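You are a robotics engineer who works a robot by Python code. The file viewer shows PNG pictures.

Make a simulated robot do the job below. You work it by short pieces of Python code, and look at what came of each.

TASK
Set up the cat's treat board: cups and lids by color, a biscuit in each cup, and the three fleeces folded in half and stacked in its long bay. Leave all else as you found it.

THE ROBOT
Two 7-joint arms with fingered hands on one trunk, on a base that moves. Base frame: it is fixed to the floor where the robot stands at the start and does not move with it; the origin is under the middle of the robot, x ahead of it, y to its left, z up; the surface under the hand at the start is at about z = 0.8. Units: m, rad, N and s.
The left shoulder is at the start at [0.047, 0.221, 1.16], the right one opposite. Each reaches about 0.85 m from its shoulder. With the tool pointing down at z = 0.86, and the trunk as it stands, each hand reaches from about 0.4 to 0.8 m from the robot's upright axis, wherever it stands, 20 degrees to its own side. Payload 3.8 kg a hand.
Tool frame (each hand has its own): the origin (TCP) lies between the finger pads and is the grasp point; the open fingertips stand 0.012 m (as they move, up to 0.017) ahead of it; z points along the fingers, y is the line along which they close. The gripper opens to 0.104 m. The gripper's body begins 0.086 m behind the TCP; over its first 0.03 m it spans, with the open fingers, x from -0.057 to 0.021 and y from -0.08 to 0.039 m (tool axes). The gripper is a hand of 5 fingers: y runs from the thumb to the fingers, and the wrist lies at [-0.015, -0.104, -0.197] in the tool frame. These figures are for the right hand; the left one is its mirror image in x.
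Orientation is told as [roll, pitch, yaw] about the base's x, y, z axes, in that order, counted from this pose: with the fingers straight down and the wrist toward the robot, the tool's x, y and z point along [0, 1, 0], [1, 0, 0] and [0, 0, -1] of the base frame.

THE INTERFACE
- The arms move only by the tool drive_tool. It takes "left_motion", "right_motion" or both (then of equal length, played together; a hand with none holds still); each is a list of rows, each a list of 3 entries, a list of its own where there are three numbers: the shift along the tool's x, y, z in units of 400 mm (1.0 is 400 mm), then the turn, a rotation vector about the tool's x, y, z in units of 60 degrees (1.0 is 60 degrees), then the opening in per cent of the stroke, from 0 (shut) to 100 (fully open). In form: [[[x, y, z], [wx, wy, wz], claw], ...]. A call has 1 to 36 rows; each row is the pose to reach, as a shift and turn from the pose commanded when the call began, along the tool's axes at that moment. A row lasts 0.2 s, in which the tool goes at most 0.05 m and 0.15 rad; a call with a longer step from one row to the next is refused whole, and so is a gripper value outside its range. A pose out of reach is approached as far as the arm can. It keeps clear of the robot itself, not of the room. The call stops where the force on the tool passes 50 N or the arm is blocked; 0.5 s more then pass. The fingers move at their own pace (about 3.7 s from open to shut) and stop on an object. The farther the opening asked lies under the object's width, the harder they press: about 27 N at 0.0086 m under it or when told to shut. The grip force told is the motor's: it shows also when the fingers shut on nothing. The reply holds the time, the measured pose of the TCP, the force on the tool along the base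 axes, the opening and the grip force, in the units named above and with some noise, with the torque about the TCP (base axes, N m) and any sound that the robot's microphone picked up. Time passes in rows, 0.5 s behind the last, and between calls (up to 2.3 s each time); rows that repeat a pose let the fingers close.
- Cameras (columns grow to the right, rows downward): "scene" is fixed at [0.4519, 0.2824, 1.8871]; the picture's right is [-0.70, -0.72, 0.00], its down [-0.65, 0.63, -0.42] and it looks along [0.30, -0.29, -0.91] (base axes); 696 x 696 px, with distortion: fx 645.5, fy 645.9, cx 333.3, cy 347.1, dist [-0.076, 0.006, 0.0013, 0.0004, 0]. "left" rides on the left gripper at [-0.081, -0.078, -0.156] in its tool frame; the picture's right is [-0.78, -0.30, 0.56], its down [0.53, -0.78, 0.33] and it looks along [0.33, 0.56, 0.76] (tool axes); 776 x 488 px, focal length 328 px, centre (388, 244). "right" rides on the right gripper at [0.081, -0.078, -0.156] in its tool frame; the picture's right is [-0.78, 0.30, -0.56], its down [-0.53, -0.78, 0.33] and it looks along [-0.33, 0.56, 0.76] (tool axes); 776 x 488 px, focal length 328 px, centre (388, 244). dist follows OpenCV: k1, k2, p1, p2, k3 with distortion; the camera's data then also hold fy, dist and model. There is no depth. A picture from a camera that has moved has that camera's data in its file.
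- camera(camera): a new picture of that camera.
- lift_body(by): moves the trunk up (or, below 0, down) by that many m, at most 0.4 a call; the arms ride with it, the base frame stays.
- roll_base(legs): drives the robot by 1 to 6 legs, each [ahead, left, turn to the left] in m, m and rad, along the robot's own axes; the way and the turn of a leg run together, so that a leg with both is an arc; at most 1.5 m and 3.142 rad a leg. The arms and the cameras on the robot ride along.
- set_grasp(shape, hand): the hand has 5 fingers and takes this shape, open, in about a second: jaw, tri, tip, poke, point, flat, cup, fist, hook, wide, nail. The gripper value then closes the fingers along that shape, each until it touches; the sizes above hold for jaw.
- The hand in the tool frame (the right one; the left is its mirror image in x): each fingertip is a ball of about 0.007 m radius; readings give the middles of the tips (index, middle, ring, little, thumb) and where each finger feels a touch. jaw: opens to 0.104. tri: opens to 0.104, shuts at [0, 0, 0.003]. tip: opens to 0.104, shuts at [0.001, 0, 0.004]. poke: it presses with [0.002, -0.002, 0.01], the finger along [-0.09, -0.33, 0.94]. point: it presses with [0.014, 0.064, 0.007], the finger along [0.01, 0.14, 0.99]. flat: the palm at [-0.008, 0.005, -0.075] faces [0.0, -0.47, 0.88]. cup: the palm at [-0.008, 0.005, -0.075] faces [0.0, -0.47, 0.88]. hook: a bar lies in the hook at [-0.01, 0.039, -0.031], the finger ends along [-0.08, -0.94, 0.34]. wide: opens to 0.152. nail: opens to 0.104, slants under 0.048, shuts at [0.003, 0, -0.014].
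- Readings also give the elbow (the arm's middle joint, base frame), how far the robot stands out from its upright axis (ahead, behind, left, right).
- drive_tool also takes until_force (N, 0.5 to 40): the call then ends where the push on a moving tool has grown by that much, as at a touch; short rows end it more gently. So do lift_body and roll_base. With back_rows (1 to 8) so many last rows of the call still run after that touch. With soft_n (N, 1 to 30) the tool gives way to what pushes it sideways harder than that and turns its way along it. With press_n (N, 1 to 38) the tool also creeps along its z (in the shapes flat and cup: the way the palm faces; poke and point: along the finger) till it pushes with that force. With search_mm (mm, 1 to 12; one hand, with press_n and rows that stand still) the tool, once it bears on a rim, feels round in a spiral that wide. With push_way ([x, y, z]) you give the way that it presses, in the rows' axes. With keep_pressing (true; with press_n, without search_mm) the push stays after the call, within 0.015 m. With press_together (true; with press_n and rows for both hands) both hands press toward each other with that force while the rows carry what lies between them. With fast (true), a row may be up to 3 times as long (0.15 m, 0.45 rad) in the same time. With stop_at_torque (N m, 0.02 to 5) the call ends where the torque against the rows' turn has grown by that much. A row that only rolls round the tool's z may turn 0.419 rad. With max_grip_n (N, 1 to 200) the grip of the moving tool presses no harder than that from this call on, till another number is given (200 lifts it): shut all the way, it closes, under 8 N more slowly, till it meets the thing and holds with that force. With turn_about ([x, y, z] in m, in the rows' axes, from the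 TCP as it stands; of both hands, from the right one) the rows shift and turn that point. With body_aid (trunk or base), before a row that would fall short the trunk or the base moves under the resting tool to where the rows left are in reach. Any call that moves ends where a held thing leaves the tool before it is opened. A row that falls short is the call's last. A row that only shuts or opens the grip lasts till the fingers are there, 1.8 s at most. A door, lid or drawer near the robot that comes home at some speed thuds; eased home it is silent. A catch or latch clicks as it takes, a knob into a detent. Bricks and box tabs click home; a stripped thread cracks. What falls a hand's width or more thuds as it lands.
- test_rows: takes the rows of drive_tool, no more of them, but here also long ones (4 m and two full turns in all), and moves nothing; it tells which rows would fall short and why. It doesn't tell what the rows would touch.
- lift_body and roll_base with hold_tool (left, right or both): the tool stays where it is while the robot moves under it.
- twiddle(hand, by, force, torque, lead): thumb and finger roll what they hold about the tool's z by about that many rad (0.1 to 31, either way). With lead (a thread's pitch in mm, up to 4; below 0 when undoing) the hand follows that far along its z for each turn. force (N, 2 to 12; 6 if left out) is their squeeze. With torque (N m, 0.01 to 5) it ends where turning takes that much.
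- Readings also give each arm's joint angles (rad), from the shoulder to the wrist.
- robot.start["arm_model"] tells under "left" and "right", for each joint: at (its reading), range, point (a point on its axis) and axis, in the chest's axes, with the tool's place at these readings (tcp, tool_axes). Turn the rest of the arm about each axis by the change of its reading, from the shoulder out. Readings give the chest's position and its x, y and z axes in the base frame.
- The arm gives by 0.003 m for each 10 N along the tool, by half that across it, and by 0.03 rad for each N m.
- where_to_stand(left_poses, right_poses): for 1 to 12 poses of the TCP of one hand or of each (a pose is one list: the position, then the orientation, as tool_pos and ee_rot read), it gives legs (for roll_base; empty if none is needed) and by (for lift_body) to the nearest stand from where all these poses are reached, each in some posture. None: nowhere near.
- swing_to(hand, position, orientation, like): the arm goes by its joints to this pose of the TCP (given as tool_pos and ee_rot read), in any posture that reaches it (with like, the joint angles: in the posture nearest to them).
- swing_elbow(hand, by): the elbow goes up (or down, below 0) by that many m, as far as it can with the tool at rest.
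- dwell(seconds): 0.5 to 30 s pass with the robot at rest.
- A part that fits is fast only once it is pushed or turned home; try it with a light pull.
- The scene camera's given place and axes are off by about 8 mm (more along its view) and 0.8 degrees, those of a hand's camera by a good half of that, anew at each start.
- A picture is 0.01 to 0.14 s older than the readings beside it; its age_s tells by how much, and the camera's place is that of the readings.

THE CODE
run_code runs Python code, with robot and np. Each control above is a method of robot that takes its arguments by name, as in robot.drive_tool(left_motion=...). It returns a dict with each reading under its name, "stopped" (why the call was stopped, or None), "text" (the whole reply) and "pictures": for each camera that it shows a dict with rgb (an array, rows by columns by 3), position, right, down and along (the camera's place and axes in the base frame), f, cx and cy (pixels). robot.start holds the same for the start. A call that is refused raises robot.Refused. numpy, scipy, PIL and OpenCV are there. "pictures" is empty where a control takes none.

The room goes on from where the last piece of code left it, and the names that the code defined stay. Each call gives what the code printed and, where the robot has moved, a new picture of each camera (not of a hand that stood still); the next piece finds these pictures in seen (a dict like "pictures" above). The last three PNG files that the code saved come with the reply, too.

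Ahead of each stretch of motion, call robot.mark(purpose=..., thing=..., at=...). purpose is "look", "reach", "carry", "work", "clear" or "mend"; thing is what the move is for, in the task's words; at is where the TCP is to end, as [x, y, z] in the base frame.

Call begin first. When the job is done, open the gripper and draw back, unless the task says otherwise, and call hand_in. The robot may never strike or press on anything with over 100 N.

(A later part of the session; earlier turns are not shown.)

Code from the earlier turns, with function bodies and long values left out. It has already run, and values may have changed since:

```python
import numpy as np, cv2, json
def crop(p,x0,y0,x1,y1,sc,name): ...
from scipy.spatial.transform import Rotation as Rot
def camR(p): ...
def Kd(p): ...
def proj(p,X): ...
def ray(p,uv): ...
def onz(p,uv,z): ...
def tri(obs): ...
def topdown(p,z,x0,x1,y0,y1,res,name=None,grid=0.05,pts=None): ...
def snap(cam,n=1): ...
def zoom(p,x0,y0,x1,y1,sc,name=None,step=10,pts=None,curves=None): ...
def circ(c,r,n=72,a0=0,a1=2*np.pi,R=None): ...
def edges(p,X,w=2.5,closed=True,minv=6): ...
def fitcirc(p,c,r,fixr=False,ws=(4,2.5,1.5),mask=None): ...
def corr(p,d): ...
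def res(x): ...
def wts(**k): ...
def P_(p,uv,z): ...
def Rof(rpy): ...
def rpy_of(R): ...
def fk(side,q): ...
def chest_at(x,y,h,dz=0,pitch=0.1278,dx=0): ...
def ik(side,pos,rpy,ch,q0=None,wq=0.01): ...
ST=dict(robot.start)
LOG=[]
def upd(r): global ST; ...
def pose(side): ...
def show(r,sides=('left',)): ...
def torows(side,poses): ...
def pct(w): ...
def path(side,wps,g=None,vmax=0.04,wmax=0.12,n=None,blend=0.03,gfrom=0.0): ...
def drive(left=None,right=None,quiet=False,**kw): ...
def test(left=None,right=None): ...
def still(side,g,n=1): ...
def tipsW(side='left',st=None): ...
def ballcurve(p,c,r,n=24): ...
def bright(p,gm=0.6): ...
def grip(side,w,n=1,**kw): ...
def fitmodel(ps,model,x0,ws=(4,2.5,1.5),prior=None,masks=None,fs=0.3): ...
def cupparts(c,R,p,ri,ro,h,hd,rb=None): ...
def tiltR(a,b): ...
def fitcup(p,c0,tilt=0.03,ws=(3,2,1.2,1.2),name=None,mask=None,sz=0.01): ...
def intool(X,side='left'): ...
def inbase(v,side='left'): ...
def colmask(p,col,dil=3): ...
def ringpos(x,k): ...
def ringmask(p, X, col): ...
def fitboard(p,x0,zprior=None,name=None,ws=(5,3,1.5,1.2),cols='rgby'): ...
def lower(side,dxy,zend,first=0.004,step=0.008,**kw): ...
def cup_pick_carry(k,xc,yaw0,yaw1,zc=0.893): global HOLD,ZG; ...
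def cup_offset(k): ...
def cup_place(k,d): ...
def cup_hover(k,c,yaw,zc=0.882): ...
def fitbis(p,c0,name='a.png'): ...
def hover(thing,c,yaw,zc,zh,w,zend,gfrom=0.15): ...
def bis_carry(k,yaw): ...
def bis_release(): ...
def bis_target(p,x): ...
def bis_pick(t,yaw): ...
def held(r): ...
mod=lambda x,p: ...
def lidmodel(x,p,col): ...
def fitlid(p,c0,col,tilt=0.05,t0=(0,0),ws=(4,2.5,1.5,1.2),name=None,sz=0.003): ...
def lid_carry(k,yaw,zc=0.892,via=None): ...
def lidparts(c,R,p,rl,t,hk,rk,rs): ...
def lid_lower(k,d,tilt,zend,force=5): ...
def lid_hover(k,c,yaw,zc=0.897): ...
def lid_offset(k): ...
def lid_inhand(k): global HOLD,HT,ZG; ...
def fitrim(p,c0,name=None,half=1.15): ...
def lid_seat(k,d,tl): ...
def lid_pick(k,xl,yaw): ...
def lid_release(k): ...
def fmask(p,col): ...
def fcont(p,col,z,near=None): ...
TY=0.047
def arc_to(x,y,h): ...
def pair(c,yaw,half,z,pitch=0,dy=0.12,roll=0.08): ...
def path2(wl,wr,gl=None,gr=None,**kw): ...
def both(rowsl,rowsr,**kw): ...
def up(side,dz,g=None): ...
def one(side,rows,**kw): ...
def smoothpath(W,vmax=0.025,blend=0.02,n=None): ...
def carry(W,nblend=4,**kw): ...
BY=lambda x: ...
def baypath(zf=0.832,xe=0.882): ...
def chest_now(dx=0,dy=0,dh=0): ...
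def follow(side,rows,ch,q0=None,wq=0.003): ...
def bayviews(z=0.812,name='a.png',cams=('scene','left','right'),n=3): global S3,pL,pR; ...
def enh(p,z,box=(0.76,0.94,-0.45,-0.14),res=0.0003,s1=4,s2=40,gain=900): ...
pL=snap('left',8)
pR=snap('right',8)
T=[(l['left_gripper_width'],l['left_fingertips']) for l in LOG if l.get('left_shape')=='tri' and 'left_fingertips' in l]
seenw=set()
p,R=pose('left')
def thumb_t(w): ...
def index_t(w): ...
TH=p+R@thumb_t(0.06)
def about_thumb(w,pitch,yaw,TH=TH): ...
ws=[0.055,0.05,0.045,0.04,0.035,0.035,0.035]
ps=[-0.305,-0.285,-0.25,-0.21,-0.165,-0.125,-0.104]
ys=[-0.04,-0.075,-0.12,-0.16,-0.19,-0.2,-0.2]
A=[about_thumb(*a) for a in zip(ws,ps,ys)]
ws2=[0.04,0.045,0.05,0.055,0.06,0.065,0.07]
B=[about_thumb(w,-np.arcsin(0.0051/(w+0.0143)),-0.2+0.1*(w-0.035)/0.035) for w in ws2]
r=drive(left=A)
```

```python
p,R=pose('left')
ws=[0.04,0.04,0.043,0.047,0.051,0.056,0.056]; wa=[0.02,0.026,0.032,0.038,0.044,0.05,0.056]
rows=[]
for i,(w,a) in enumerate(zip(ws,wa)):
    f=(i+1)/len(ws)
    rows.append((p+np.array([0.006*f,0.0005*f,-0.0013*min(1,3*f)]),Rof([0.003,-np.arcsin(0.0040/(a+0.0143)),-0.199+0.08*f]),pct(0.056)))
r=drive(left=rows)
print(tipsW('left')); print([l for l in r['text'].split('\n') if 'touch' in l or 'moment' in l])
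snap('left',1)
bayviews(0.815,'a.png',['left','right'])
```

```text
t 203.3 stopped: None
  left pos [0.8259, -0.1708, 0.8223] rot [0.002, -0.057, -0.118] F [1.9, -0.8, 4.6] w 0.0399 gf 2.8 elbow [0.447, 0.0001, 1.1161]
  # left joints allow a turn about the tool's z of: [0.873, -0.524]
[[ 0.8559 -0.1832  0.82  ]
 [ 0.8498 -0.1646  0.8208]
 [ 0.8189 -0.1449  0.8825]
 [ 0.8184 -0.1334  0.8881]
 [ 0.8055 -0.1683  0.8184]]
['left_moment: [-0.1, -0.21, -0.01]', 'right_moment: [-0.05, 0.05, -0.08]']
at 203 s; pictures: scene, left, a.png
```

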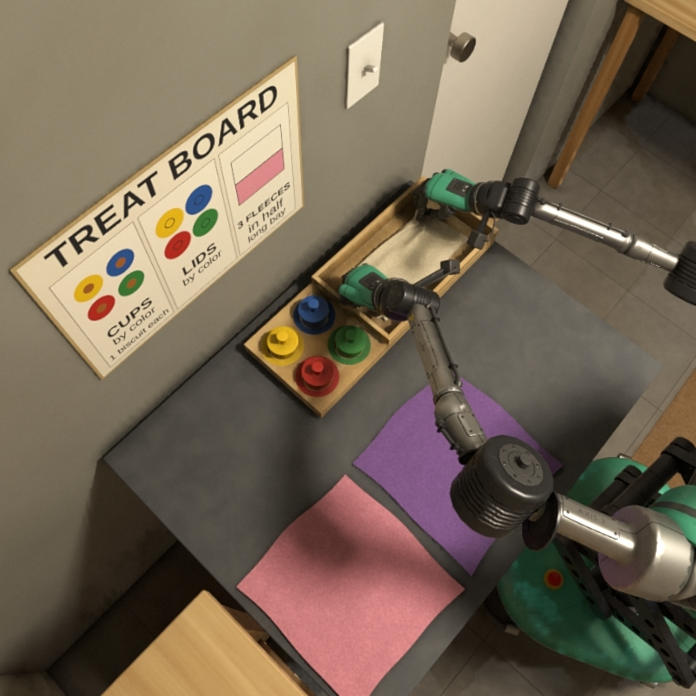

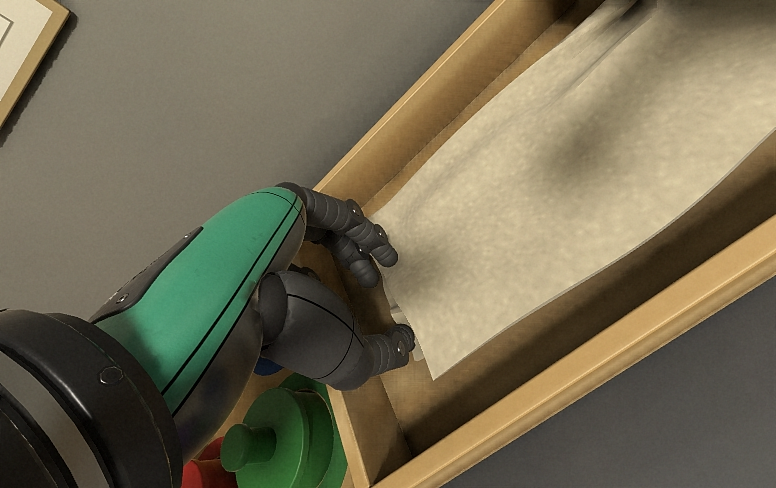

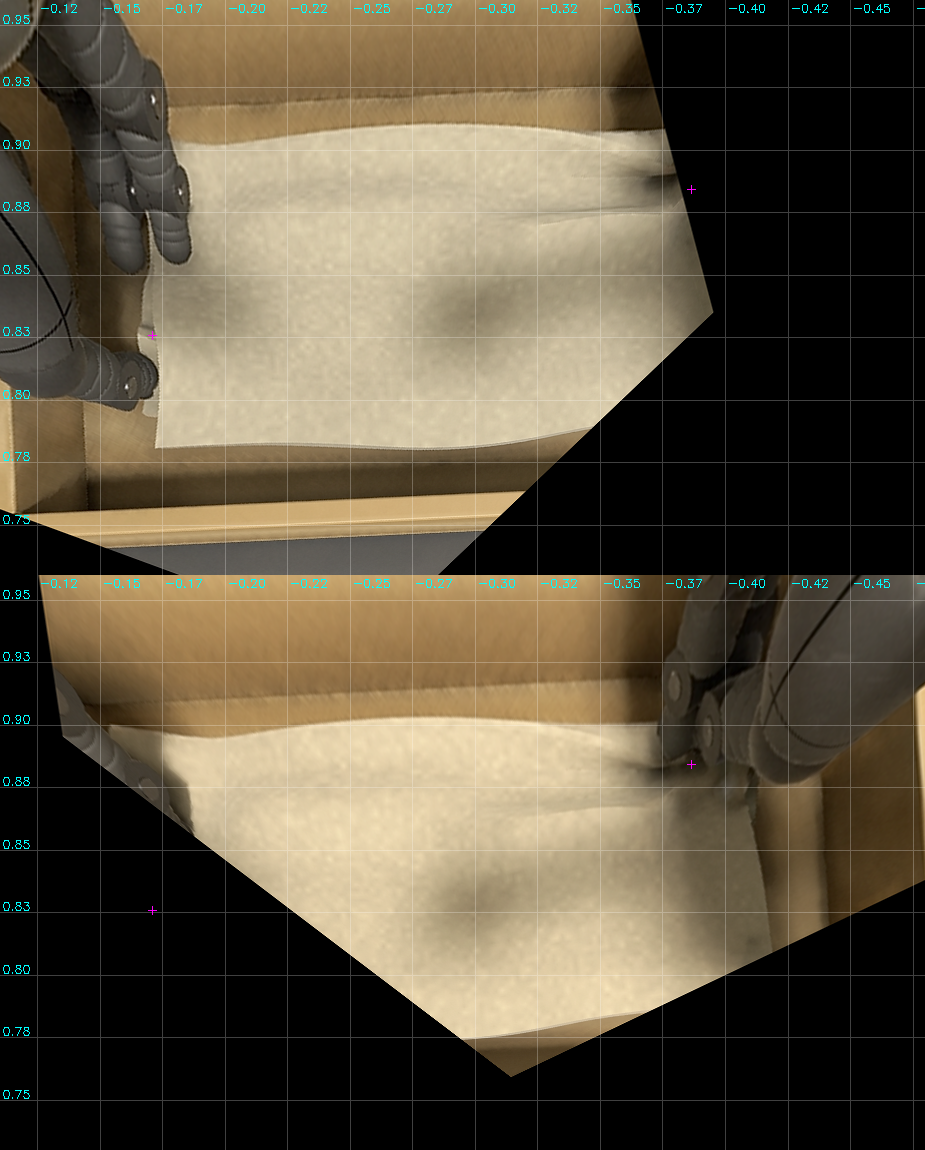

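```python
zoom(bright(pL,0.7),330,190,490,400,6,'z.png')
zoom(bright(pR,0.6),280,230,480,488,5,'z2.png')
```

```text
at 203 s; pictures: z.png, z2.png
```

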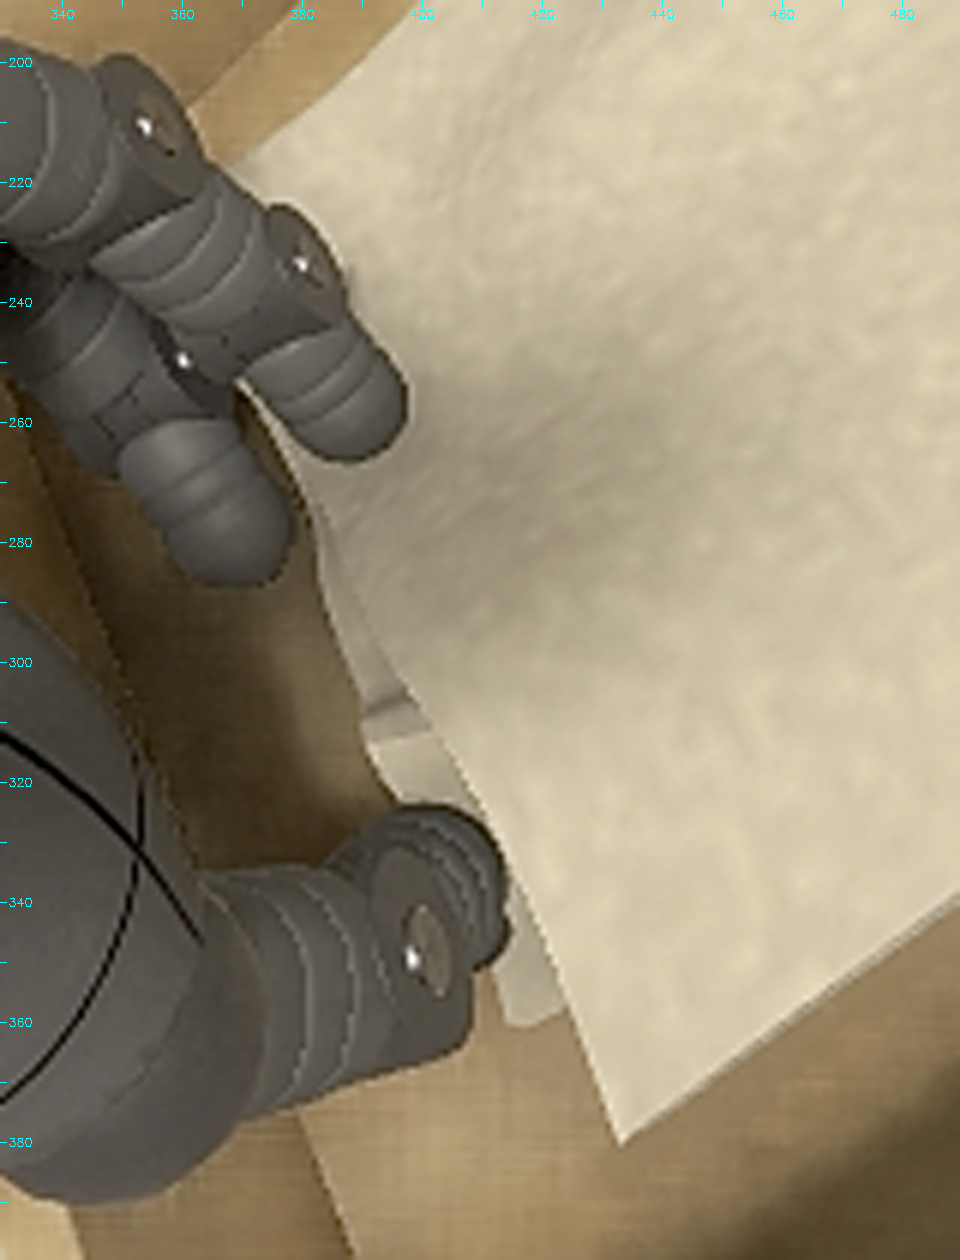

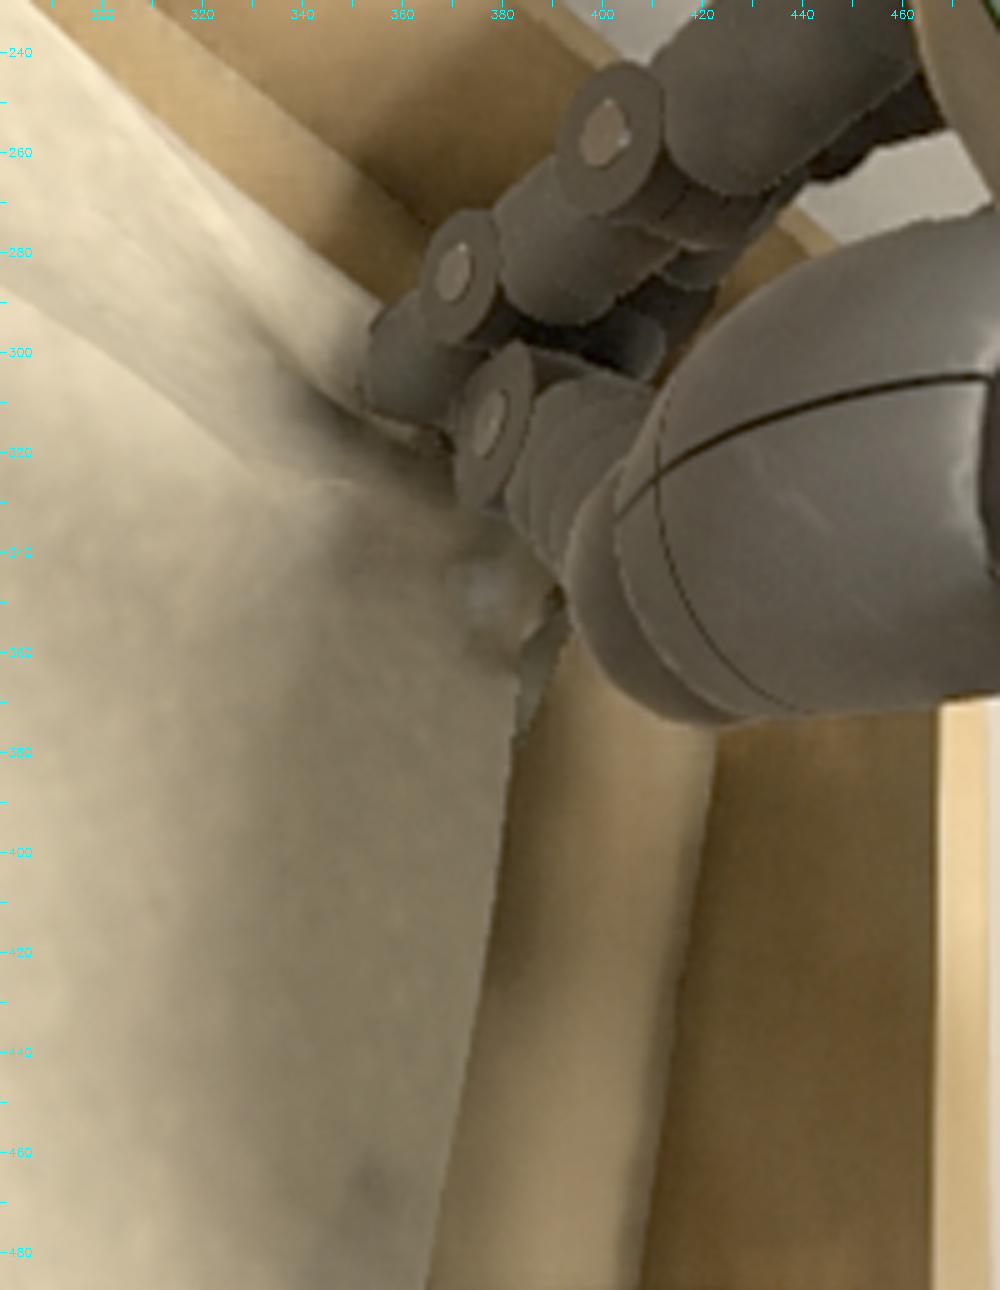

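```python
pl,Rl=pose('left'); pr,Rr=pose('right')
robot.mark(purpose='clear',thing='cream fleece',at=list(pl+[-0.01,0,0.09]))
dz=[0,0,0,0,0.002,0.01,0.025,0.047,0.07,0.085,0.09]
dzr=[0,0,0.001,0.002,0.004,0.01,0.022,0.04,0.06,0.072,0.077]
L=[(pl+np.array([-0.002*min(1,(i+1)/3)-0.01*max(0,(d-0.02)/0.07),0,d]),Rl,pct(0.068)) for i,d in enumerate(dz)]
Rr_=[(pr+np.array([-0.035*max(0,(d-0.02)/0.057),0,d]),Rr,pct(0.03)) for i,d in enumerate(dzr)]
print(test(left=L,right=Rr_))
r=drive(left=L,right=Rr_)
snap('left',1)
bayviews(0.815,'a.png')
```

```text
every row is in reach
left fingertips at the last pose, as now bent (base frame): [[0.843, -0.182, 0.906], [0.839, -0.164, 0.907], [0.807, -0.144, 0.971], [0.807, -0.133, 0.977], [0.792, -0.168, 0.906]]
right fingertips at the last pose, as now bent (base frame): [[0.848, -0.377, 0.91], [0.854, -0.394, 0.914], [0.83, -0.415, 0.974], [0.829, -0.427, 0.979], [0.849, -0.386, 0.913]]
t 208.4 stopped: None
  left pos [0.8138, -0.1698, 0.9089] rot [0.002, -0.051, -0.119] F [0.3, 0.2, -1.1] w 0.0679 gf 0.0 elbow [0.4279, 0.012, 1.1511]
  right pos [0.8499, -0.3856, 0.9137] rot [-0.011, -0.334, 0.211] F [-0.9, 0.4, 0.8] w 0.0315 gf 0.0 elbow [0.4289, -0.606, 0.962]
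  # left joints allow a turn about the tool's z of: [1.047, -0.698]
  # right joints allow a turn about the tool's z of: [1.047, -0.873]
at 208 s; pictures: scene, right, left, a.png
```

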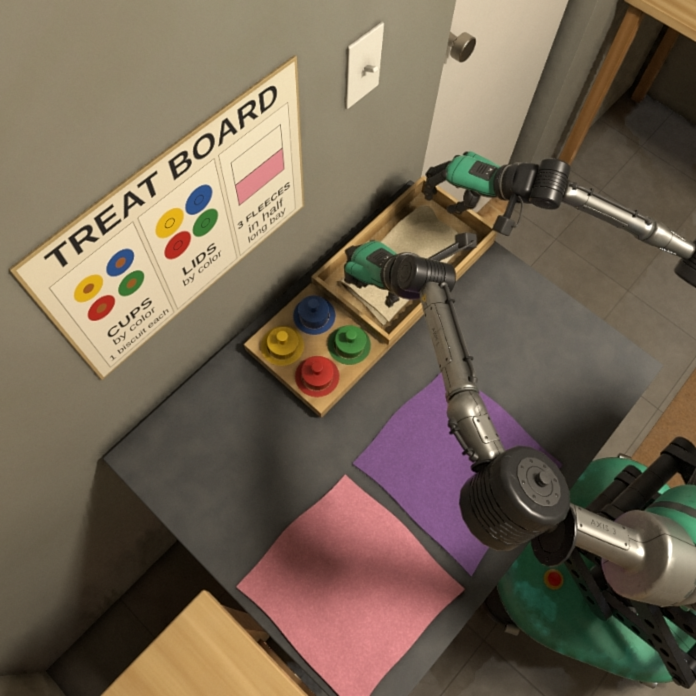

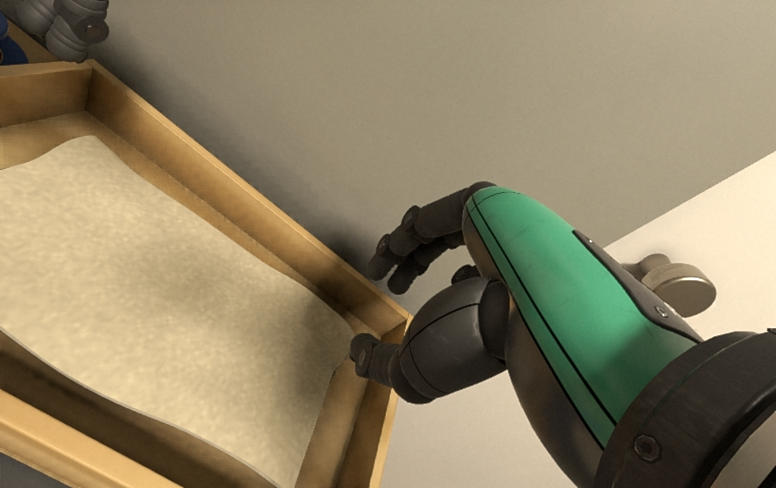

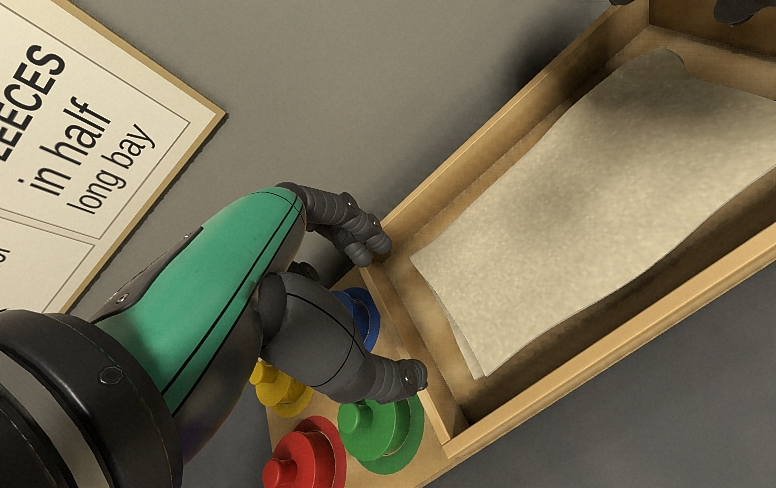

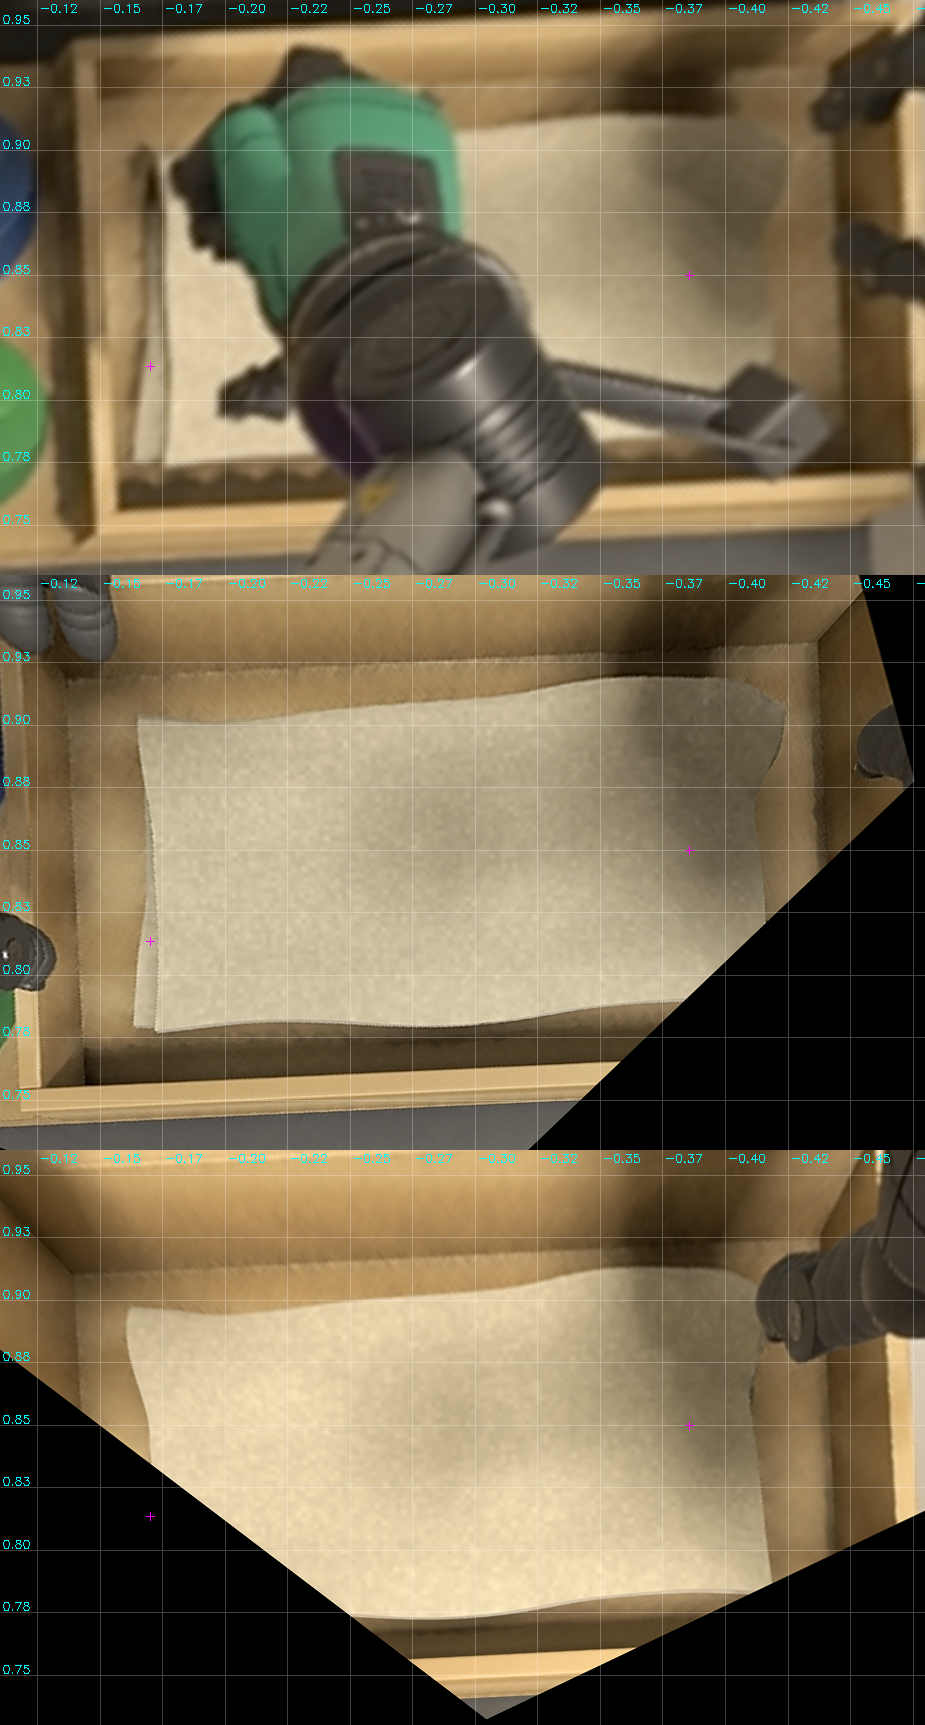

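```python
for l in LOG[-34:]:
    if 'left_tool_pos' in l: print(l['t'],l['robot x, y, heading'],l['chest position'][2],'L',l['left_tool_pos'],l['left_ee_rot'],l['left_gripper_width'],'R',l['right_tool_pos'],l['right_gripper_width'],np.round(l['left_joint angles'],2),l['left_elbow'],l['right_elbow'])
```

```text
135.5 [0.052, -0.018, -0.789] 1.1643 L [0.8662, 0.0037, 0.8831] [-0.001, 0.0, -0.101] 0.007 R [0.2745, -0.4976, 0.9029] 0.1036 [ 0.67  1.06 -0.28  1.27  0.71 -1.18  0.6 ] [0.4892, 0.208, 1.046] [-0.119, -0.4449, 0.9899]
137.0 [0.052, -0.018, -0.789] 1.1641 L [0.8663, 0.0042, 0.862] [0.005, -0.035, -0.101] 0.007 R [0.2737, -0.4979, 0.9027] 0.1036 [ 0.61  1.05 -0.28  1.28  0.67 -1.1   0.64] [0.4843, 0.212, 1.0381] [-0.119, -0.4449, 0.9899]
137.9 [0.052, -0.018, -0.789] 1.1641 L [0.8661, 0.0043, 0.8618] [0.006, -0.033, -0.101] 0.0182 R [0.2741, -0.4979, 0.9026] 0.1036 [ 0.6   1.06 -0.28  1.28  0.67 -1.1   0.64] [0.4843, 0.212, 1.0381] [-0.119, -0.4449, 0.9899]
140.4 [0.052, -0.018, -0.789] 1.1651 L [0.7586, 0.1134, 0.8542] [0.002, 0.0, -0.004] 0.0388 R [0.2745, -0.4977, 0.9029] 0.1036 [-0.43  1.03  0.61  1.82  0.69 -1.18  0.77] [0.388, 0.322, 1.0329] [-0.119, -0.445, 0.9909]
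143.8 [0.052, -0.018, -0.789] 1.1651 L [0.7588, 0.1134, 0.8234] [0.003, 0.002, 0.007] 0.0066 R [0.2745, -0.4977, 0.9029] 0.1036 [-0.4   1.02  0.53  1.78  0.65 -1.12  0.8 ] [0.3869, 0.319, 1.0262] [-0.119, -0.445, 0.9909]
146.1 [0.052, -0.018, -0.789] 1.1654 L [0.7807, -0.0037, 0.883] [-0.002, 0.005, -0.101] 0.0059 R [0.2745, -0.4975, 0.9029] 0.1036 [-0.46  1.8   0.21  1.7   1.06 -0.84  1.24] [0.4848, 0.2579, 1.2041] [-0.119, -0.445, 0.9909]
148.0 [0.052, -0.018, -0.789] 1.1654 L [0.7828, -0.0042, 0.8633] [0.002, -0.03, -0.103] 0.0059 R [0.2742, -0.4978, 0.9028] 0.1036 [-0.54  1.82  0.22  1.7   0.96 -0.78  1.35] [0.4891, 0.2509, 1.2039] [-0.119, -0.445, 0.9909]
149.9 [0.052, -0.018, -0.789] 1.1654 L [0.7822, -0.0035, 0.8654] [0.002, -0.028, -0.103] 0.0385 R [0.2744, -0.4978, 0.9029] 0.1036 [-0.52  1.81  0.22  1.71  0.97 -0.79  1.34] [0.488, 0.2539, 1.203] [-0.119, -0.445, 0.9909]
151.8 [0.052, -0.018, -0.789] 1.1654 L [0.6597, -0.0602, 0.95] [0.005, -0.005, -0.452] 0.0476 R [0.2744, -0.4978, 0.9029] 0.1036 [-0.18  1.32  0.38  2.15  0.92 -1.31  0.84] [0.447, 0.299, 1.093] [-0.119, -0.445, 0.9909]
154.9 [0.0755, -0.3386, 0.042] 1.166 L [0.5157, 0.0869, 0.9502] [0.003, -0.005, 0.379] 0.0476 R [0.5802, -0.4941, 0.9041] 0.1036 [-0.17  1.35  0.35  2.16  0.93 -1.3   0.86] [0.1121, 0.1718, 1.0999] [0.2741, -0.7521, 0.9919]
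155.8 [0.0758, -0.3385, 0.042] 1.166 L [0.5156, 0.0872, 0.9503] [0.003, -0.005, 0.379] 0.0476 R [0.5801, -0.4938, 0.9043] 0.1022 [-0.17  1.35  0.35  2.16  0.93 -1.3   0.86] [0.112, 0.1721, 1.0989] [0.2752, -0.7519, 0.992]
159.7 [0.0757, -0.3386, 0.042] 1.1658 L [0.5238, -0.2512, 0.9431] [-0.068, 0.002, -0.12] 0.0451 R [0.528, -0.4421, 0.9434] 0.0455 [-0.83  2.48  0.88  2.22  1.07 -0.9   1.61] [0.3169, 0.056, 1.286] [0.2791, -0.746, 0.9889]
161.4 [0.0757, -0.3386, 0.042] 1.0586 L [0.5237, -0.2516, 0.8448] [-0.067, 0.0, -0.121] 0.0451 R [0.5277, -0.4417, 0.8461] 0.0455 [-0.52  2.51  0.8   2.35  1.1  -0.87  1.72] [0.3361, 0.0512, 1.208] [0.3001, -0.725, 0.845]
162.7 [0.0757, -0.3385, 0.042] 1.0591 L [0.5235, -0.2516, 0.8158] [-0.07, -0.004, -0.127] 0.0451 R [0.5269, -0.4414, 0.8154] 0.0455 [-0.71  2.45  0.87  2.35  0.95 -0.96  1.73] [0.353, 0.0651, 1.1659] [0.2811, -0.7309, 0.8399]
164.1 [0.0757, -0.3386, 0.042] 1.059 L [0.5236, -0.2522, 0.813] [-0.07, -0.005, -0.129] 0.0465 R [0.5267, -0.4416, 0.8135] 0.0455 [-0.72  2.45  0.87  2.35  0.94 -0.96  1.74] [0.3551, 0.0639, 1.1649] [0.28, -0.7319, 0.84]
167.3 [0.0757, -0.3385, 0.042] 1.0589 L [0.5237, -0.2523, 0.8118] [-0.068, -0.004, -0.127] 0.0042 R [0.5261, -0.4413, 0.8127] 0.0003 [-0.72  2.45  0.87  2.35  0.94 -0.96  1.74] [0.356, 0.0631, 1.164] [0.2801, -0.732, 0.839]
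168.8 [0.0757, -0.3386, 0.042] 1.0591 L [0.5233, -0.252, 0.8409] [-0.07, -0.002, -0.127] 0.0038 R [0.5264, -0.4414, 0.8427] 0.0024 [-0.7   2.4   0.95  2.36  1.04 -1.    1.64] [0.3448, 0.0747, 1.1651] [0.2992, -0.724, 0.8441]
171.4 [0.0757, -0.3386, 0.042] 1.0591 L [0.5233, -0.2521, 0.8409] [-0.07, -0.002, -0.127] 0.0038 R [0.5221, -0.4413, 0.8162] 0.0479 [-0.7   2.4   0.95  2.36  1.04 -1.    1.64] [0.3448, 0.0747, 1.1651] [0.2839, -0.7312, 0.8409]
172.8 [0.0757, -0.3386, 0.042] 1.0592 L [0.5229, -0.2519, 0.8408] [-0.07, -0.004, -0.127] 0.0038 R [0.5225, -0.4409, 0.8127] 0.0483 [-0.7   2.4   0.95  2.36  1.04 -1.    1.64] [0.3448, 0.0747, 1.1651] [0.2812, -0.7321, 0.8411]
175.0 [0.0757, -0.3386, 0.042] 1.0593 L [0.523, -0.2521, 0.8412] [-0.07, -0.004, -0.127] 0.0038 R [0.5225, -0.4411, 0.8128] 0.0147 [-0.7   2.4   0.95  2.36  1.04 -1.    1.64] [0.3448, 0.0747, 1.1651] [0.2799, -0.7319, 0.8412]
178.7 [0.0757, -0.3386, 0.042] 1.0584 L [0.6471, -0.2085, 0.932] [-0.063, -0.03, -0.103] 0.0038 R [0.6664, -0.3945, 0.9286] 0.0 [-0.63  2.4   1.01  1.93  1.43 -0.93  1.13] [0.336, 0.0731, 1.181] [0.4182, -0.6719, 0.9371]
180.2 [0.0757, -0.3386, 0.042] 1.058 L [0.6474, -0.2083, 0.9319] [-0.063, -0.031, -0.101] 0.0038 R [0.6664, -0.3948, 0.9278] 0.0 [-1.15  2.31  1.62  1.93  1.19 -1.26  1.03] [0.359, 0.0931, 1.0811] [0.418, -0.673, 0.937]
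182.8 [0.0848, -0.3379, -0.094] 1.0597 L [0.6473, -0.2067, 0.9324] [-0.065, -0.024, -0.103] 0.0038 R [0.6668, -0.3936, 0.9289] 0.0 [-1.14  2.08  1.62  2.07  1.19 -1.31  1.07] [0.3779, 0.098, 1.077] [0.402, -0.6719, 0.9409]
187.2 [0.0849, -0.3378, -0.094] 1.0584 L [0.8408, -0.1961, 0.8503] [-0.019, -0.337, -0.107] 0.0038 R [0.8612, -0.3873, 0.8498] 0.0 [-1.01  2.44  1.01  1.48  0.83 -0.62  1.32] [0.4389, 0.022, 1.0999] [0.423, -0.6001, 0.9442]
189.1 [0.0849, -0.3378, -0.094] 1.0584 L [0.8642, -0.1951, 0.8334] [-0.019, -0.337, -0.107] 0.0038 R [0.876, -0.3866, 0.8339] 0.0 [-1.07  2.51  1.    1.34  0.86 -0.55  1.29] [0.451, 0.004, 1.0899] [0.4269, -0.584, 0.95]
190.5 [0.0849, -0.3378, -0.094] 1.0584 L [0.8851, -0.1965, 0.8365] [-0.011, -0.398, -0.111] 0.0038 R [0.8846, -0.386, 0.8357] 0.0 [-1.11  2.54  1.02  1.26  0.77 -0.52  1.34] [0.456, -0.005, 1.081] [0.4308, -0.573, 0.959]
191.8 [0.0849, -0.3379, -0.094] 1.0584 L [0.8856, -0.196, 0.8374] [-0.011, -0.398, -0.111] 0.0262 R [0.8844, -0.3864, 0.8359] 0.0 [-1.11  2.54  1.02  1.26  0.77 -0.51  1.34] [0.456, -0.0059, 1.0819] [0.4299, -0.574, 0.9579]
193.4 [0.0849, -0.3379, -0.094] 1.0584 L [0.8446, -0.197, 0.8909] [-0.026, -0.253, -0.105] 0.0255 R [0.8844, -0.3862, 0.8359] 0.0 [-0.91  2.49  0.98  1.4   1.19 -0.65  1.05] [0.4389, 0.0092, 1.1271] [0.4299, -0.574, 0.9579]
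195.4 [0.0849, -0.3378, -0.094] 1.0584 L [0.8592, -0.1652, 0.8486] [0.0, -0.314, -0.026] 0.0602 R [0.8845, -0.3862, 0.836] 0.0 [-0.99  2.48  0.94  1.38  0.92 -0.62  1.3 ] [0.443, 0.0131, 1.107] [0.4312, -0.5739, 0.958]
197.1 [0.0849, -0.3378, -0.094] 1.0584 L [0.8623, -0.1653, 0.8327] [0.0, -0.312, -0.026] 0.0595 R [0.8843, -0.3862, 0.836] 0.0 [-1.02  2.49  0.94  1.35  0.89 -0.6   1.33] [0.4471, 0.008, 1.099] [0.4301, -0.573, 0.9579]
199.4 [0.0849, -0.3379, -0.094] 1.0583 L [0.8299, -0.1672, 0.8321] [-0.002, -0.312, -0.026] 0.0602 R [0.884, -0.3864, 0.8361] 0.0 [-0.98  2.41  0.94  1.52  0.78 -0.68  1.42] [0.4331, 0.0299, 1.103] [0.4301, -0.573, 0.9579]
201.3 [0.0849, -0.3378, -0.094] 1.0583 L [0.8199, -0.1705, 0.822] [0.003, -0.113, -0.199] 0.0213 R [0.8841, -0.3862, 0.8363] 0.0 [-0.94  2.47  0.87  1.39  1.39 -0.56  0.82] [0.4381, 0.016, 1.116] [0.4312, -0.5732, 0.9579]
203.3 [0.085, -0.3379, -0.094] 1.0583 L [0.8259, -0.1708, 0.8223] [0.002, -0.057, -0.118] 0.0399 R [0.8842, -0.3864, 0.8361] 0.0 [-0.95  2.53  0.88  1.3   1.46 -0.65  0.82] [0.447, 0.0001, 1.1161] [0.4312, -0.5732, 0.9579]
208.4 [0.0849, -0.3378, -0.094] 1.0584 L [0.8138, -0.1698, 0.9089] [0.002, -0.051, -0.119] 0.0679 R [0.8499, -0.3856, 0.9137] 0.0315 [-0.79  2.49  0.93  1.36  1.58 -0.8   0.72] [0.4279, 0.012, 1.1511] [0.4289, -0.606, 0.962]
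at 208 s; pictures: none, as the robot has not moved
```

```python
PC=np.array([0.496,-0.069]); PY=0.028
pp=pair(PC,PY,0.095,0.8165,0,0.15,0.045); pe=pair([0.88,BY(0.88)],TY,0.095,0.84,-0.38,0.15,0.045); pm=pair([0.752,BY(0.752)],TY,0.095,0.935,-0.1,0.15,0.045)
x0,y0,h0=ST['robot x, y, heading']
QN={'left':np.array([0.6,0.75,-0.4,2.2,0.6,-1.6,0.7]),'right':np.array(ST['right_joint angles'])}
for (bx,by,bh) in [(0.075,-0.2,-0.05),(0.075,-0.16,-0.1),(0.075,-0.14,-0.16),(0.075,-0.22,0.0)]:
    ch=chest_now(bx-x0,by-y0,bh-h0); print(bx,by,bh)
    for s in ('left','right'):
        q=QN[s]
        for nm,P in (('pinch',pp),('mid',pm),('end',pe)):
            q,e,er,el=ik(s,P[s][0],P[s][1],ch,q,0.003); print('  ',s,nm,q.round(2),round(e,4),round(er,3),el.round(3))
print(robot.where_to_stand(left_poses=[list(P['left'][0])+list(P['left'][1]) for P in (pp,pm,pe)],right_poses=[list(P['right'][0])+list(P['right'][1]) for P in (pp,pm,pe)]))
```

```text
0.075 -0.2 -0.05
   left pinch [ 0.32  0.24  0.17  2.46  0.42 -1.96  0.09] 0.0165 0.083 [0.216 0.097 0.765]
   left mid [ 1.21 -0.18 -0.32  1.43 -0.05 -1.67  0.32] 0.0 0.0 [ 0.411 -0.046  0.903]
   left end [ 1.23 -0.13 -0.36  0.95 -0.13 -0.94  0.38] 0.0 0.0 [ 0.416 -0.035  0.906]
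   right pinch [ 1.04  0.32 -1.07  2.22  0.38 -1.82  1.07] 0.0 0.0 [ 0.352 -0.492  0.858]
   right mid [ 1.36  0.53 -0.62  1.47  0.81 -1.43  0.29] 0.0 0.0 [ 0.382 -0.558  0.955]
   right end [ 1.34  0.32 -0.7   0.94  0.68 -0.76  0.1 ] 0.0 0.0 [ 0.402 -0.5    0.939]
0.075 -0.16 -0.1
   left pinch [ 0.35  0.38  0.03  2.46  0.46 -1.96  0.31] 0.0235 0.119 [0.241 0.163 0.777]
   left mid [ 1.26 -0.11 -0.43  1.41  0.02 -1.68  0.45] 0.0 0.0 [ 0.428 -0.009  0.912]
   left end [ 1.27 -0.09 -0.5   0.93 -0.1  -0.96  0.53] 0.0 0.0 [ 0.431 -0.002  0.914]
   right pinch [ 1.03  0.4  -1.04  2.26  0.44 -1.77  1.03] 0.0 0.0 [ 0.329 -0.49   0.862]
   right mid [ 1.39  0.52 -0.64  1.39  0.87 -1.39  0.21] 0.0 0.0 [ 0.367 -0.532  0.962]
   right end [ 1.39  0.28 -0.69  0.81  0.79 -0.72 -0.06] 0.0 0.0 [ 0.395 -0.466  0.951]
0.075 -0.14 -0.16
   left pinch [ 0.36  0.5   0.    2.46  0.53 -1.96  0.46] 0.0296 0.151 [0.266 0.202 0.792]
   left mid [ 1.27 -0.03 -0.49  1.44  0.08 -1.7   0.54] 0.0 0.0 [0.445 0.012 0.914]
   left end [ 1.27 -0.   -0.57  0.98 -0.07 -1.    0.61] 0.0 0.0 [0.444 0.017 0.911]
   right pinch [ 1.05  0.41 -1.04  2.25  0.47 -1.73  0.99] 0.0 0.0 [ 0.311 -0.487  0.866]
   right mid [ 1.44  0.46 -0.67  1.31  0.89 -1.36  0.15] 0.0 0.0 [ 0.357 -0.514  0.97 ]
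   right end [ 1.47  0.18 -0.69  0.63  0.88 -0.67 -0.21] 0.0 0.0 [ 0.392 -0.437  0.97 ]
0.075 -0.22 0.0
   left pinch [ 0.33  0.12  0.19  2.46  0.35 -1.96 -0.06] 0.0095 0.047 [0.205 0.051 0.759]
   left mid [ 1.2  -0.26 -0.26  1.41 -0.11 -1.65  0.23] 0.0 0.0 [ 0.398 -0.07   0.905]
   left end [ 1.24 -0.2  -0.28  0.9  -0.16 -0.9   0.3 ] 0.0 0.0 [ 0.407 -0.055  0.912]
   right pinch [ 1.03  0.3  -1.06  2.21  0.35 -1.85  1.1 ] 0.0 0.0 [ 0.365 -0.493  0.856]
   right mid [ 1.33  0.56 -0.6   1.53  0.79 -1.45  0.34] 0.0 0.0 [ 0.392 -0.571  0.95 ]
   right end [ 1.3   0.37 -0.68  1.03  0.62 -0.79  0.17] 0.0 0.0 [ 0.408 -0.519  0.93 ]
{'stopped': None, 'text': 'legs: []\nby: -0.1', 'legs': [], 'by': -0.1, 'pictures': {}}
at 208 s; pictures: scene
```

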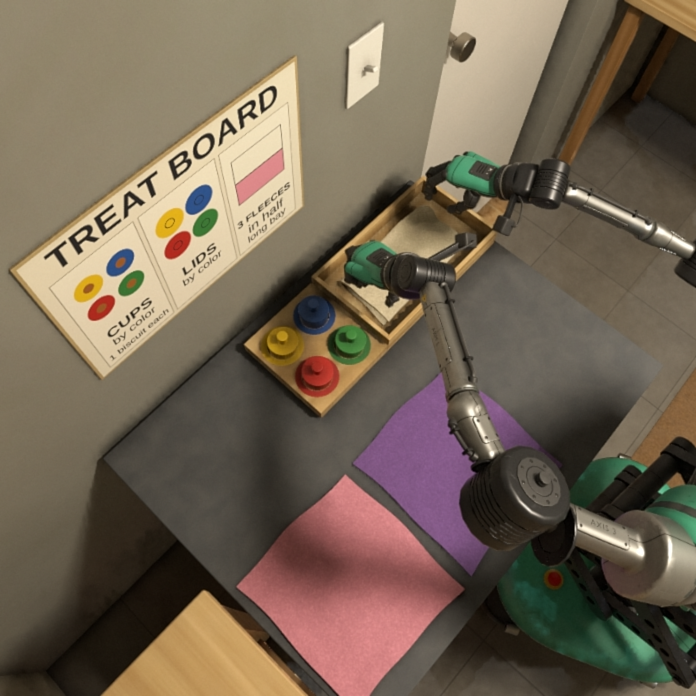

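```python
QL=np.array([0.3,1.05,-0.1,2.1,0.7,-1.4,0.8])
for (bx,by,bh) in [(-0.02,-0.12,0.0),(0.0,-0.15,0.0),(0.0,-0.2,0.0),(0.02,-0.2,0.05),(-0.02,-0.2,-0.05)]:
    ch=chest_now(bx-x0,by-y0,bh-h0); print(bx,by,bh)
    for s,q0 in (('left',QL),('left',QN['left']),('right',QN['right']),('right',np.array([0.6,1.0,-0.3,2.0,0.7,-1.4,0.8]))):
        q,e,er,el=ik(s,pp[s][0],pp[s][1],ch,q0,0.003); print('  ',s,q.round(2),round(e,4),round(er,3),el.round(3))
for (bx,by,bh) in [(0.08,-0.27,-0.05),(0.08,-0.29,0.0)]:
    ch=chest_now(bx-x0,by-y0,bh-h0); print(bx,by,bh)
    for s in ('left','right'):
        q=QL if s=='left' else QN[s]
        for nm,P in (('mid',pm),('end',pe)):
            q,e,er,el=ik(s,P[s][0],P[s][1],ch,q,0.003); print('  ',s,nm,q.round(2),round(e,4),round(er,3),el.round(3))
```

```text
-0.02 -0.12 0.0
   left [ 0.79  0.65 -0.53  2.19  0.56 -1.63  0.68] 0.0 0.0 [0.202 0.275 0.848]
   left [ 0.77  0.63 -0.51  2.19  0.54 -1.64  0.66] 0.0 0.0 [0.201 0.27  0.844]
   right [ 1.05  0.58 -0.86  2.09  0.57 -1.59  0.88] 0.0 0.0 [ 0.256 -0.473  0.885]
   right [ 0.94  0.49 -0.75  2.09  0.49 -1.64  0.78] 0.0 0.0 [ 0.245 -0.452  0.858]
0.0 -0.15 0.0
   left [ 0.69  0.77 -0.44  2.28  0.63 -1.6   0.68] 0.0 0.0 [0.195 0.274 0.856]
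   left [ 0.67  0.74 -0.41  2.28  0.61 -1.62  0.65] 0.0 0.0 [0.194 0.267 0.849]
   right [ 1.05  0.5  -0.91  2.12  0.51 -1.65  0.94] 0.0 0.0 [ 0.283 -0.482  0.877]
   right [ 0.95  0.43 -0.81  2.12  0.43 -1.7   0.84] 0.0 0.0 [ 0.271 -0.463  0.852]
0.0 -0.2 0.0
   left [ 0.58  0.92 -0.29  2.27  0.77 -1.49  0.62] 0.0 0.0 [0.164 0.257 0.878]
   left [ 0.55  0.85 -0.24  2.27  0.73 -1.53  0.57] 0.0 0.0 [0.164 0.245 0.862]
   right [ 1.09  0.34 -0.98  2.02  0.44 -1.69  0.98] 0.0 0.0 [ 0.301 -0.487  0.873]
   right [ 1.    0.28 -0.89  2.02  0.35 -1.73  0.88] 0.0 0.0 [ 0.288 -0.47   0.852]
0.02 -0.2 0.05
   left [ 0.61  0.88 -0.34  2.3   0.75 -1.51  0.62] 0.0 0.0 [0.168 0.257 0.871]
   left [ 0.58  0.82 -0.3   2.3   0.72 -1.55  0.58] 0.0 0.0 [0.168 0.246 0.858]
   right [ 1.04  0.41 -0.95  2.13  0.42 -1.75  1.02] 0.0 0.0 [ 0.323 -0.491  0.867]
   right [ 0.95  0.35 -0.88  2.13  0.34 -1.78  0.93] 0.0 0.0 [ 0.31  -0.475  0.847]
-0.02 -0.2 -0.05
   left [ 0.55  0.96 -0.24  2.24  0.79 -1.46  0.62] 0.0 0.0 [0.16  0.257 0.885]
   left [ 0.52  0.87 -0.18  2.24  0.74 -1.52  0.56] 0.0 0.0 [0.159 0.242 0.865]
   right [ 1.14  0.27 -1.    1.9   0.45 -1.64  0.93] 0.0 0.0 [ 0.278 -0.481  0.88 ]
   right [ 1.05  0.21 -0.91  1.9   0.36 -1.68  0.84] 0.0 0.0 [ 0.266 -0.464  0.859]
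0.08 -0.27 -0.05
   left mid [ 1.31  0.29 -0.61  1.58  0.46 -1.64  0.56] 0.0 0.0 [0.433 0.012 0.925]
   left end [ 1.27  0.23 -0.71  1.14  0.24 -0.96  0.54] 0.0 0.0 [ 0.429 -0.008  0.91 ]
   right mid [ 1.41  0.43 -0.73  1.49  0.76 -1.44  0.44] 0.0 0.0 [ 0.403 -0.601  0.961]
   right end [ 1.38  0.24 -0.82  0.96  0.57 -0.77  0.31] 0.0 0.0 [ 0.415 -0.547  0.943]
0.08 -0.29 0.0
   left mid [ 1.33  0.27 -0.62  1.54  0.48 -1.61  0.53] 0.0 0.0 [0.421 0.002 0.928]
   left end [ 1.29  0.19 -0.72  1.08  0.27 -0.92  0.49] 0.0 0.0 [ 0.42  -0.023  0.915]
   right mid [ 1.39  0.46 -0.72  1.53  0.74 -1.46  0.49] 0.0 0.0 [ 0.415 -0.613  0.958]
   right end [ 1.35  0.29 -0.82  1.03  0.52 -0.81  0.38] 0.0 0.0 [ 0.423 -0.564  0.937]
at 208 s; pictures: none, as the robot has not moved
```

```python
SB=(-0.02,-0.13,0.0)
ch=chest_now(SB[0]-x0,SB[1]-y0,SB[2]-h0)
pre=pair(PC,PY,0.097,0.93,0,0.15,0.045)
qa=np.array(ST['left_joint angles'])
qb,e,er,el=ik('left',pre['left'][0],pre['left'][1],ch,np.array([0.7,0.9,-0.4,2.2,0.7,-1.6,0.7]),0.003); print(qb.round(2),e,er,el)
for u in np.linspace(0,1,11):
    p,R,pts=fk('left',qa+(qb-qa)*u); print(round(u,1),(ch[0]+ch[1]@p).round(3),rpy_of(ch[1]@R).round(2),(ch[0]+ch[1]@pts[3]).round(2))
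p,R,pts=fk('right',np.array(ST['right_joint angles'])); print(ch[0]+ch[1]@p)
print(arc_to(*SB))
```

```text
[ 1.11  0.65 -0.49  2.16  0.8  -1.87  0.71] 2.4919029531442576e-07 1.8004278817422912e-06 [0.2572 0.2657 0.9036]
0.0 [0.69  0.106 0.91 ] [ 0.   -0.05 -0.02] [0.28 0.26 1.15]
0.1 [0.661 0.232 0.943] [ 0.11 -0.06  0.15] [0.23 0.31 1.16]
0.2 [0.61  0.33  0.955] [ 0.15 -0.05  0.31] [0.18 0.34 1.16]
0.3 [0.554 0.392 0.942] [ 0.15 -0.01  0.44] [0.14 0.37 1.13]
0.4 [0.509 0.415 0.911] [0.12 0.05 0.52] [0.1  0.39 1.09]
0.5 [0.482 0.401 0.873] [0.07 0.13 0.53] [0.09 0.39 1.04]
0.6 [0.476 0.355 0.843] [0.01 0.19 0.48] [0.09 0.39 0.99]
0.7 [0.484 0.286 0.832] [-0.05  0.21  0.37] [0.12 0.37 0.95]
0.8 [0.497 0.203 0.844] [-0.09  0.19  0.22] [0.16 0.35 0.91]
0.9 [0.503 0.114 0.879] [-0.09  0.12  0.05] [0.21 0.31 0.9 ]
1.0 [0.493 0.028 0.93 ] [-0.05 -0.   -0.12] [0.26 0.27 0.9 ]
[ 0.7458 -0.1063  0.9139]
[-0.1145893472558611, 0.2027166673953092, 0.094]
at 208 s; pictures: none, as the robot has not moved
```

```python
def remap(pe_,frm,to=None):
    """a pose (pos,rpy) meant for the stand frm, as it lies at the stand to (default: the present one)"""
    to=to or ST['robot x, y, heading']; Rz=Rot.from_euler('z',to[2]-frm[2]).as_matrix()
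    return (np.array([to[0],to[1],0])+Rz@(np.array(pe_[0])-[frm[0],frm[1],0]), rpy_of(Rz@Rof(pe_[1])))
SB=(-0.01,-0.16,0.0); SBAY=(0.085,-0.338,-0.094)
pre=pair(PC,PY,0.095,0.925,0,0.15,0.045); pp=pair(PC,PY,0.095,0.813,0,0.15,0.045); pu=pair(PC,PY,0.095,0.94,0,0.15,0.045)
seq={}
for s in ('left','right'):
    L=[remap(P[s],SB) for P in (pre,pp,pu)]+[remap(pair(w[:2],w[3],0.095,w[2],w[4],0.15,0.045)[s],SBAY) for w in baypath(0.84,0.882)]
    seq[s]=[(p,Rof(e),50) for p,e in L]
    print(s,[np.round(a[0],3).tolist() for a in seq[s][:4]])
print(test(left=seq['left'],right=seq['right']))
```

```text
left [[0.603, -0.2, 0.925], [0.603, -0.2, 0.813], [0.603, -0.2, 0.94], [0.747, -0.202, 0.931]]
right [[0.591, -0.389, 0.925], [0.591, -0.389, 0.813], [0.591, -0.389, 0.94], [0.756, -0.391, 0.931]]
every row is in reach
left fingertips at the last pose, as now bent (base frame): [[0.916, -0.208, 0.852], [0.917, -0.191, 0.852], [0.852, -0.169, 0.889], [0.85, -0.157, 0.895], [0.84, -0.191, 0.821]]
right fingertips at the last pose, as now bent (base frame): [[0.906, -0.372, 0.844], [0.91, -0.39, 0.844], [0.864, -0.415, 0.888], [0.863, -0.427, 0.894], [0.866, -0.39, 0.827]]
at 208 s; pictures: scene
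```

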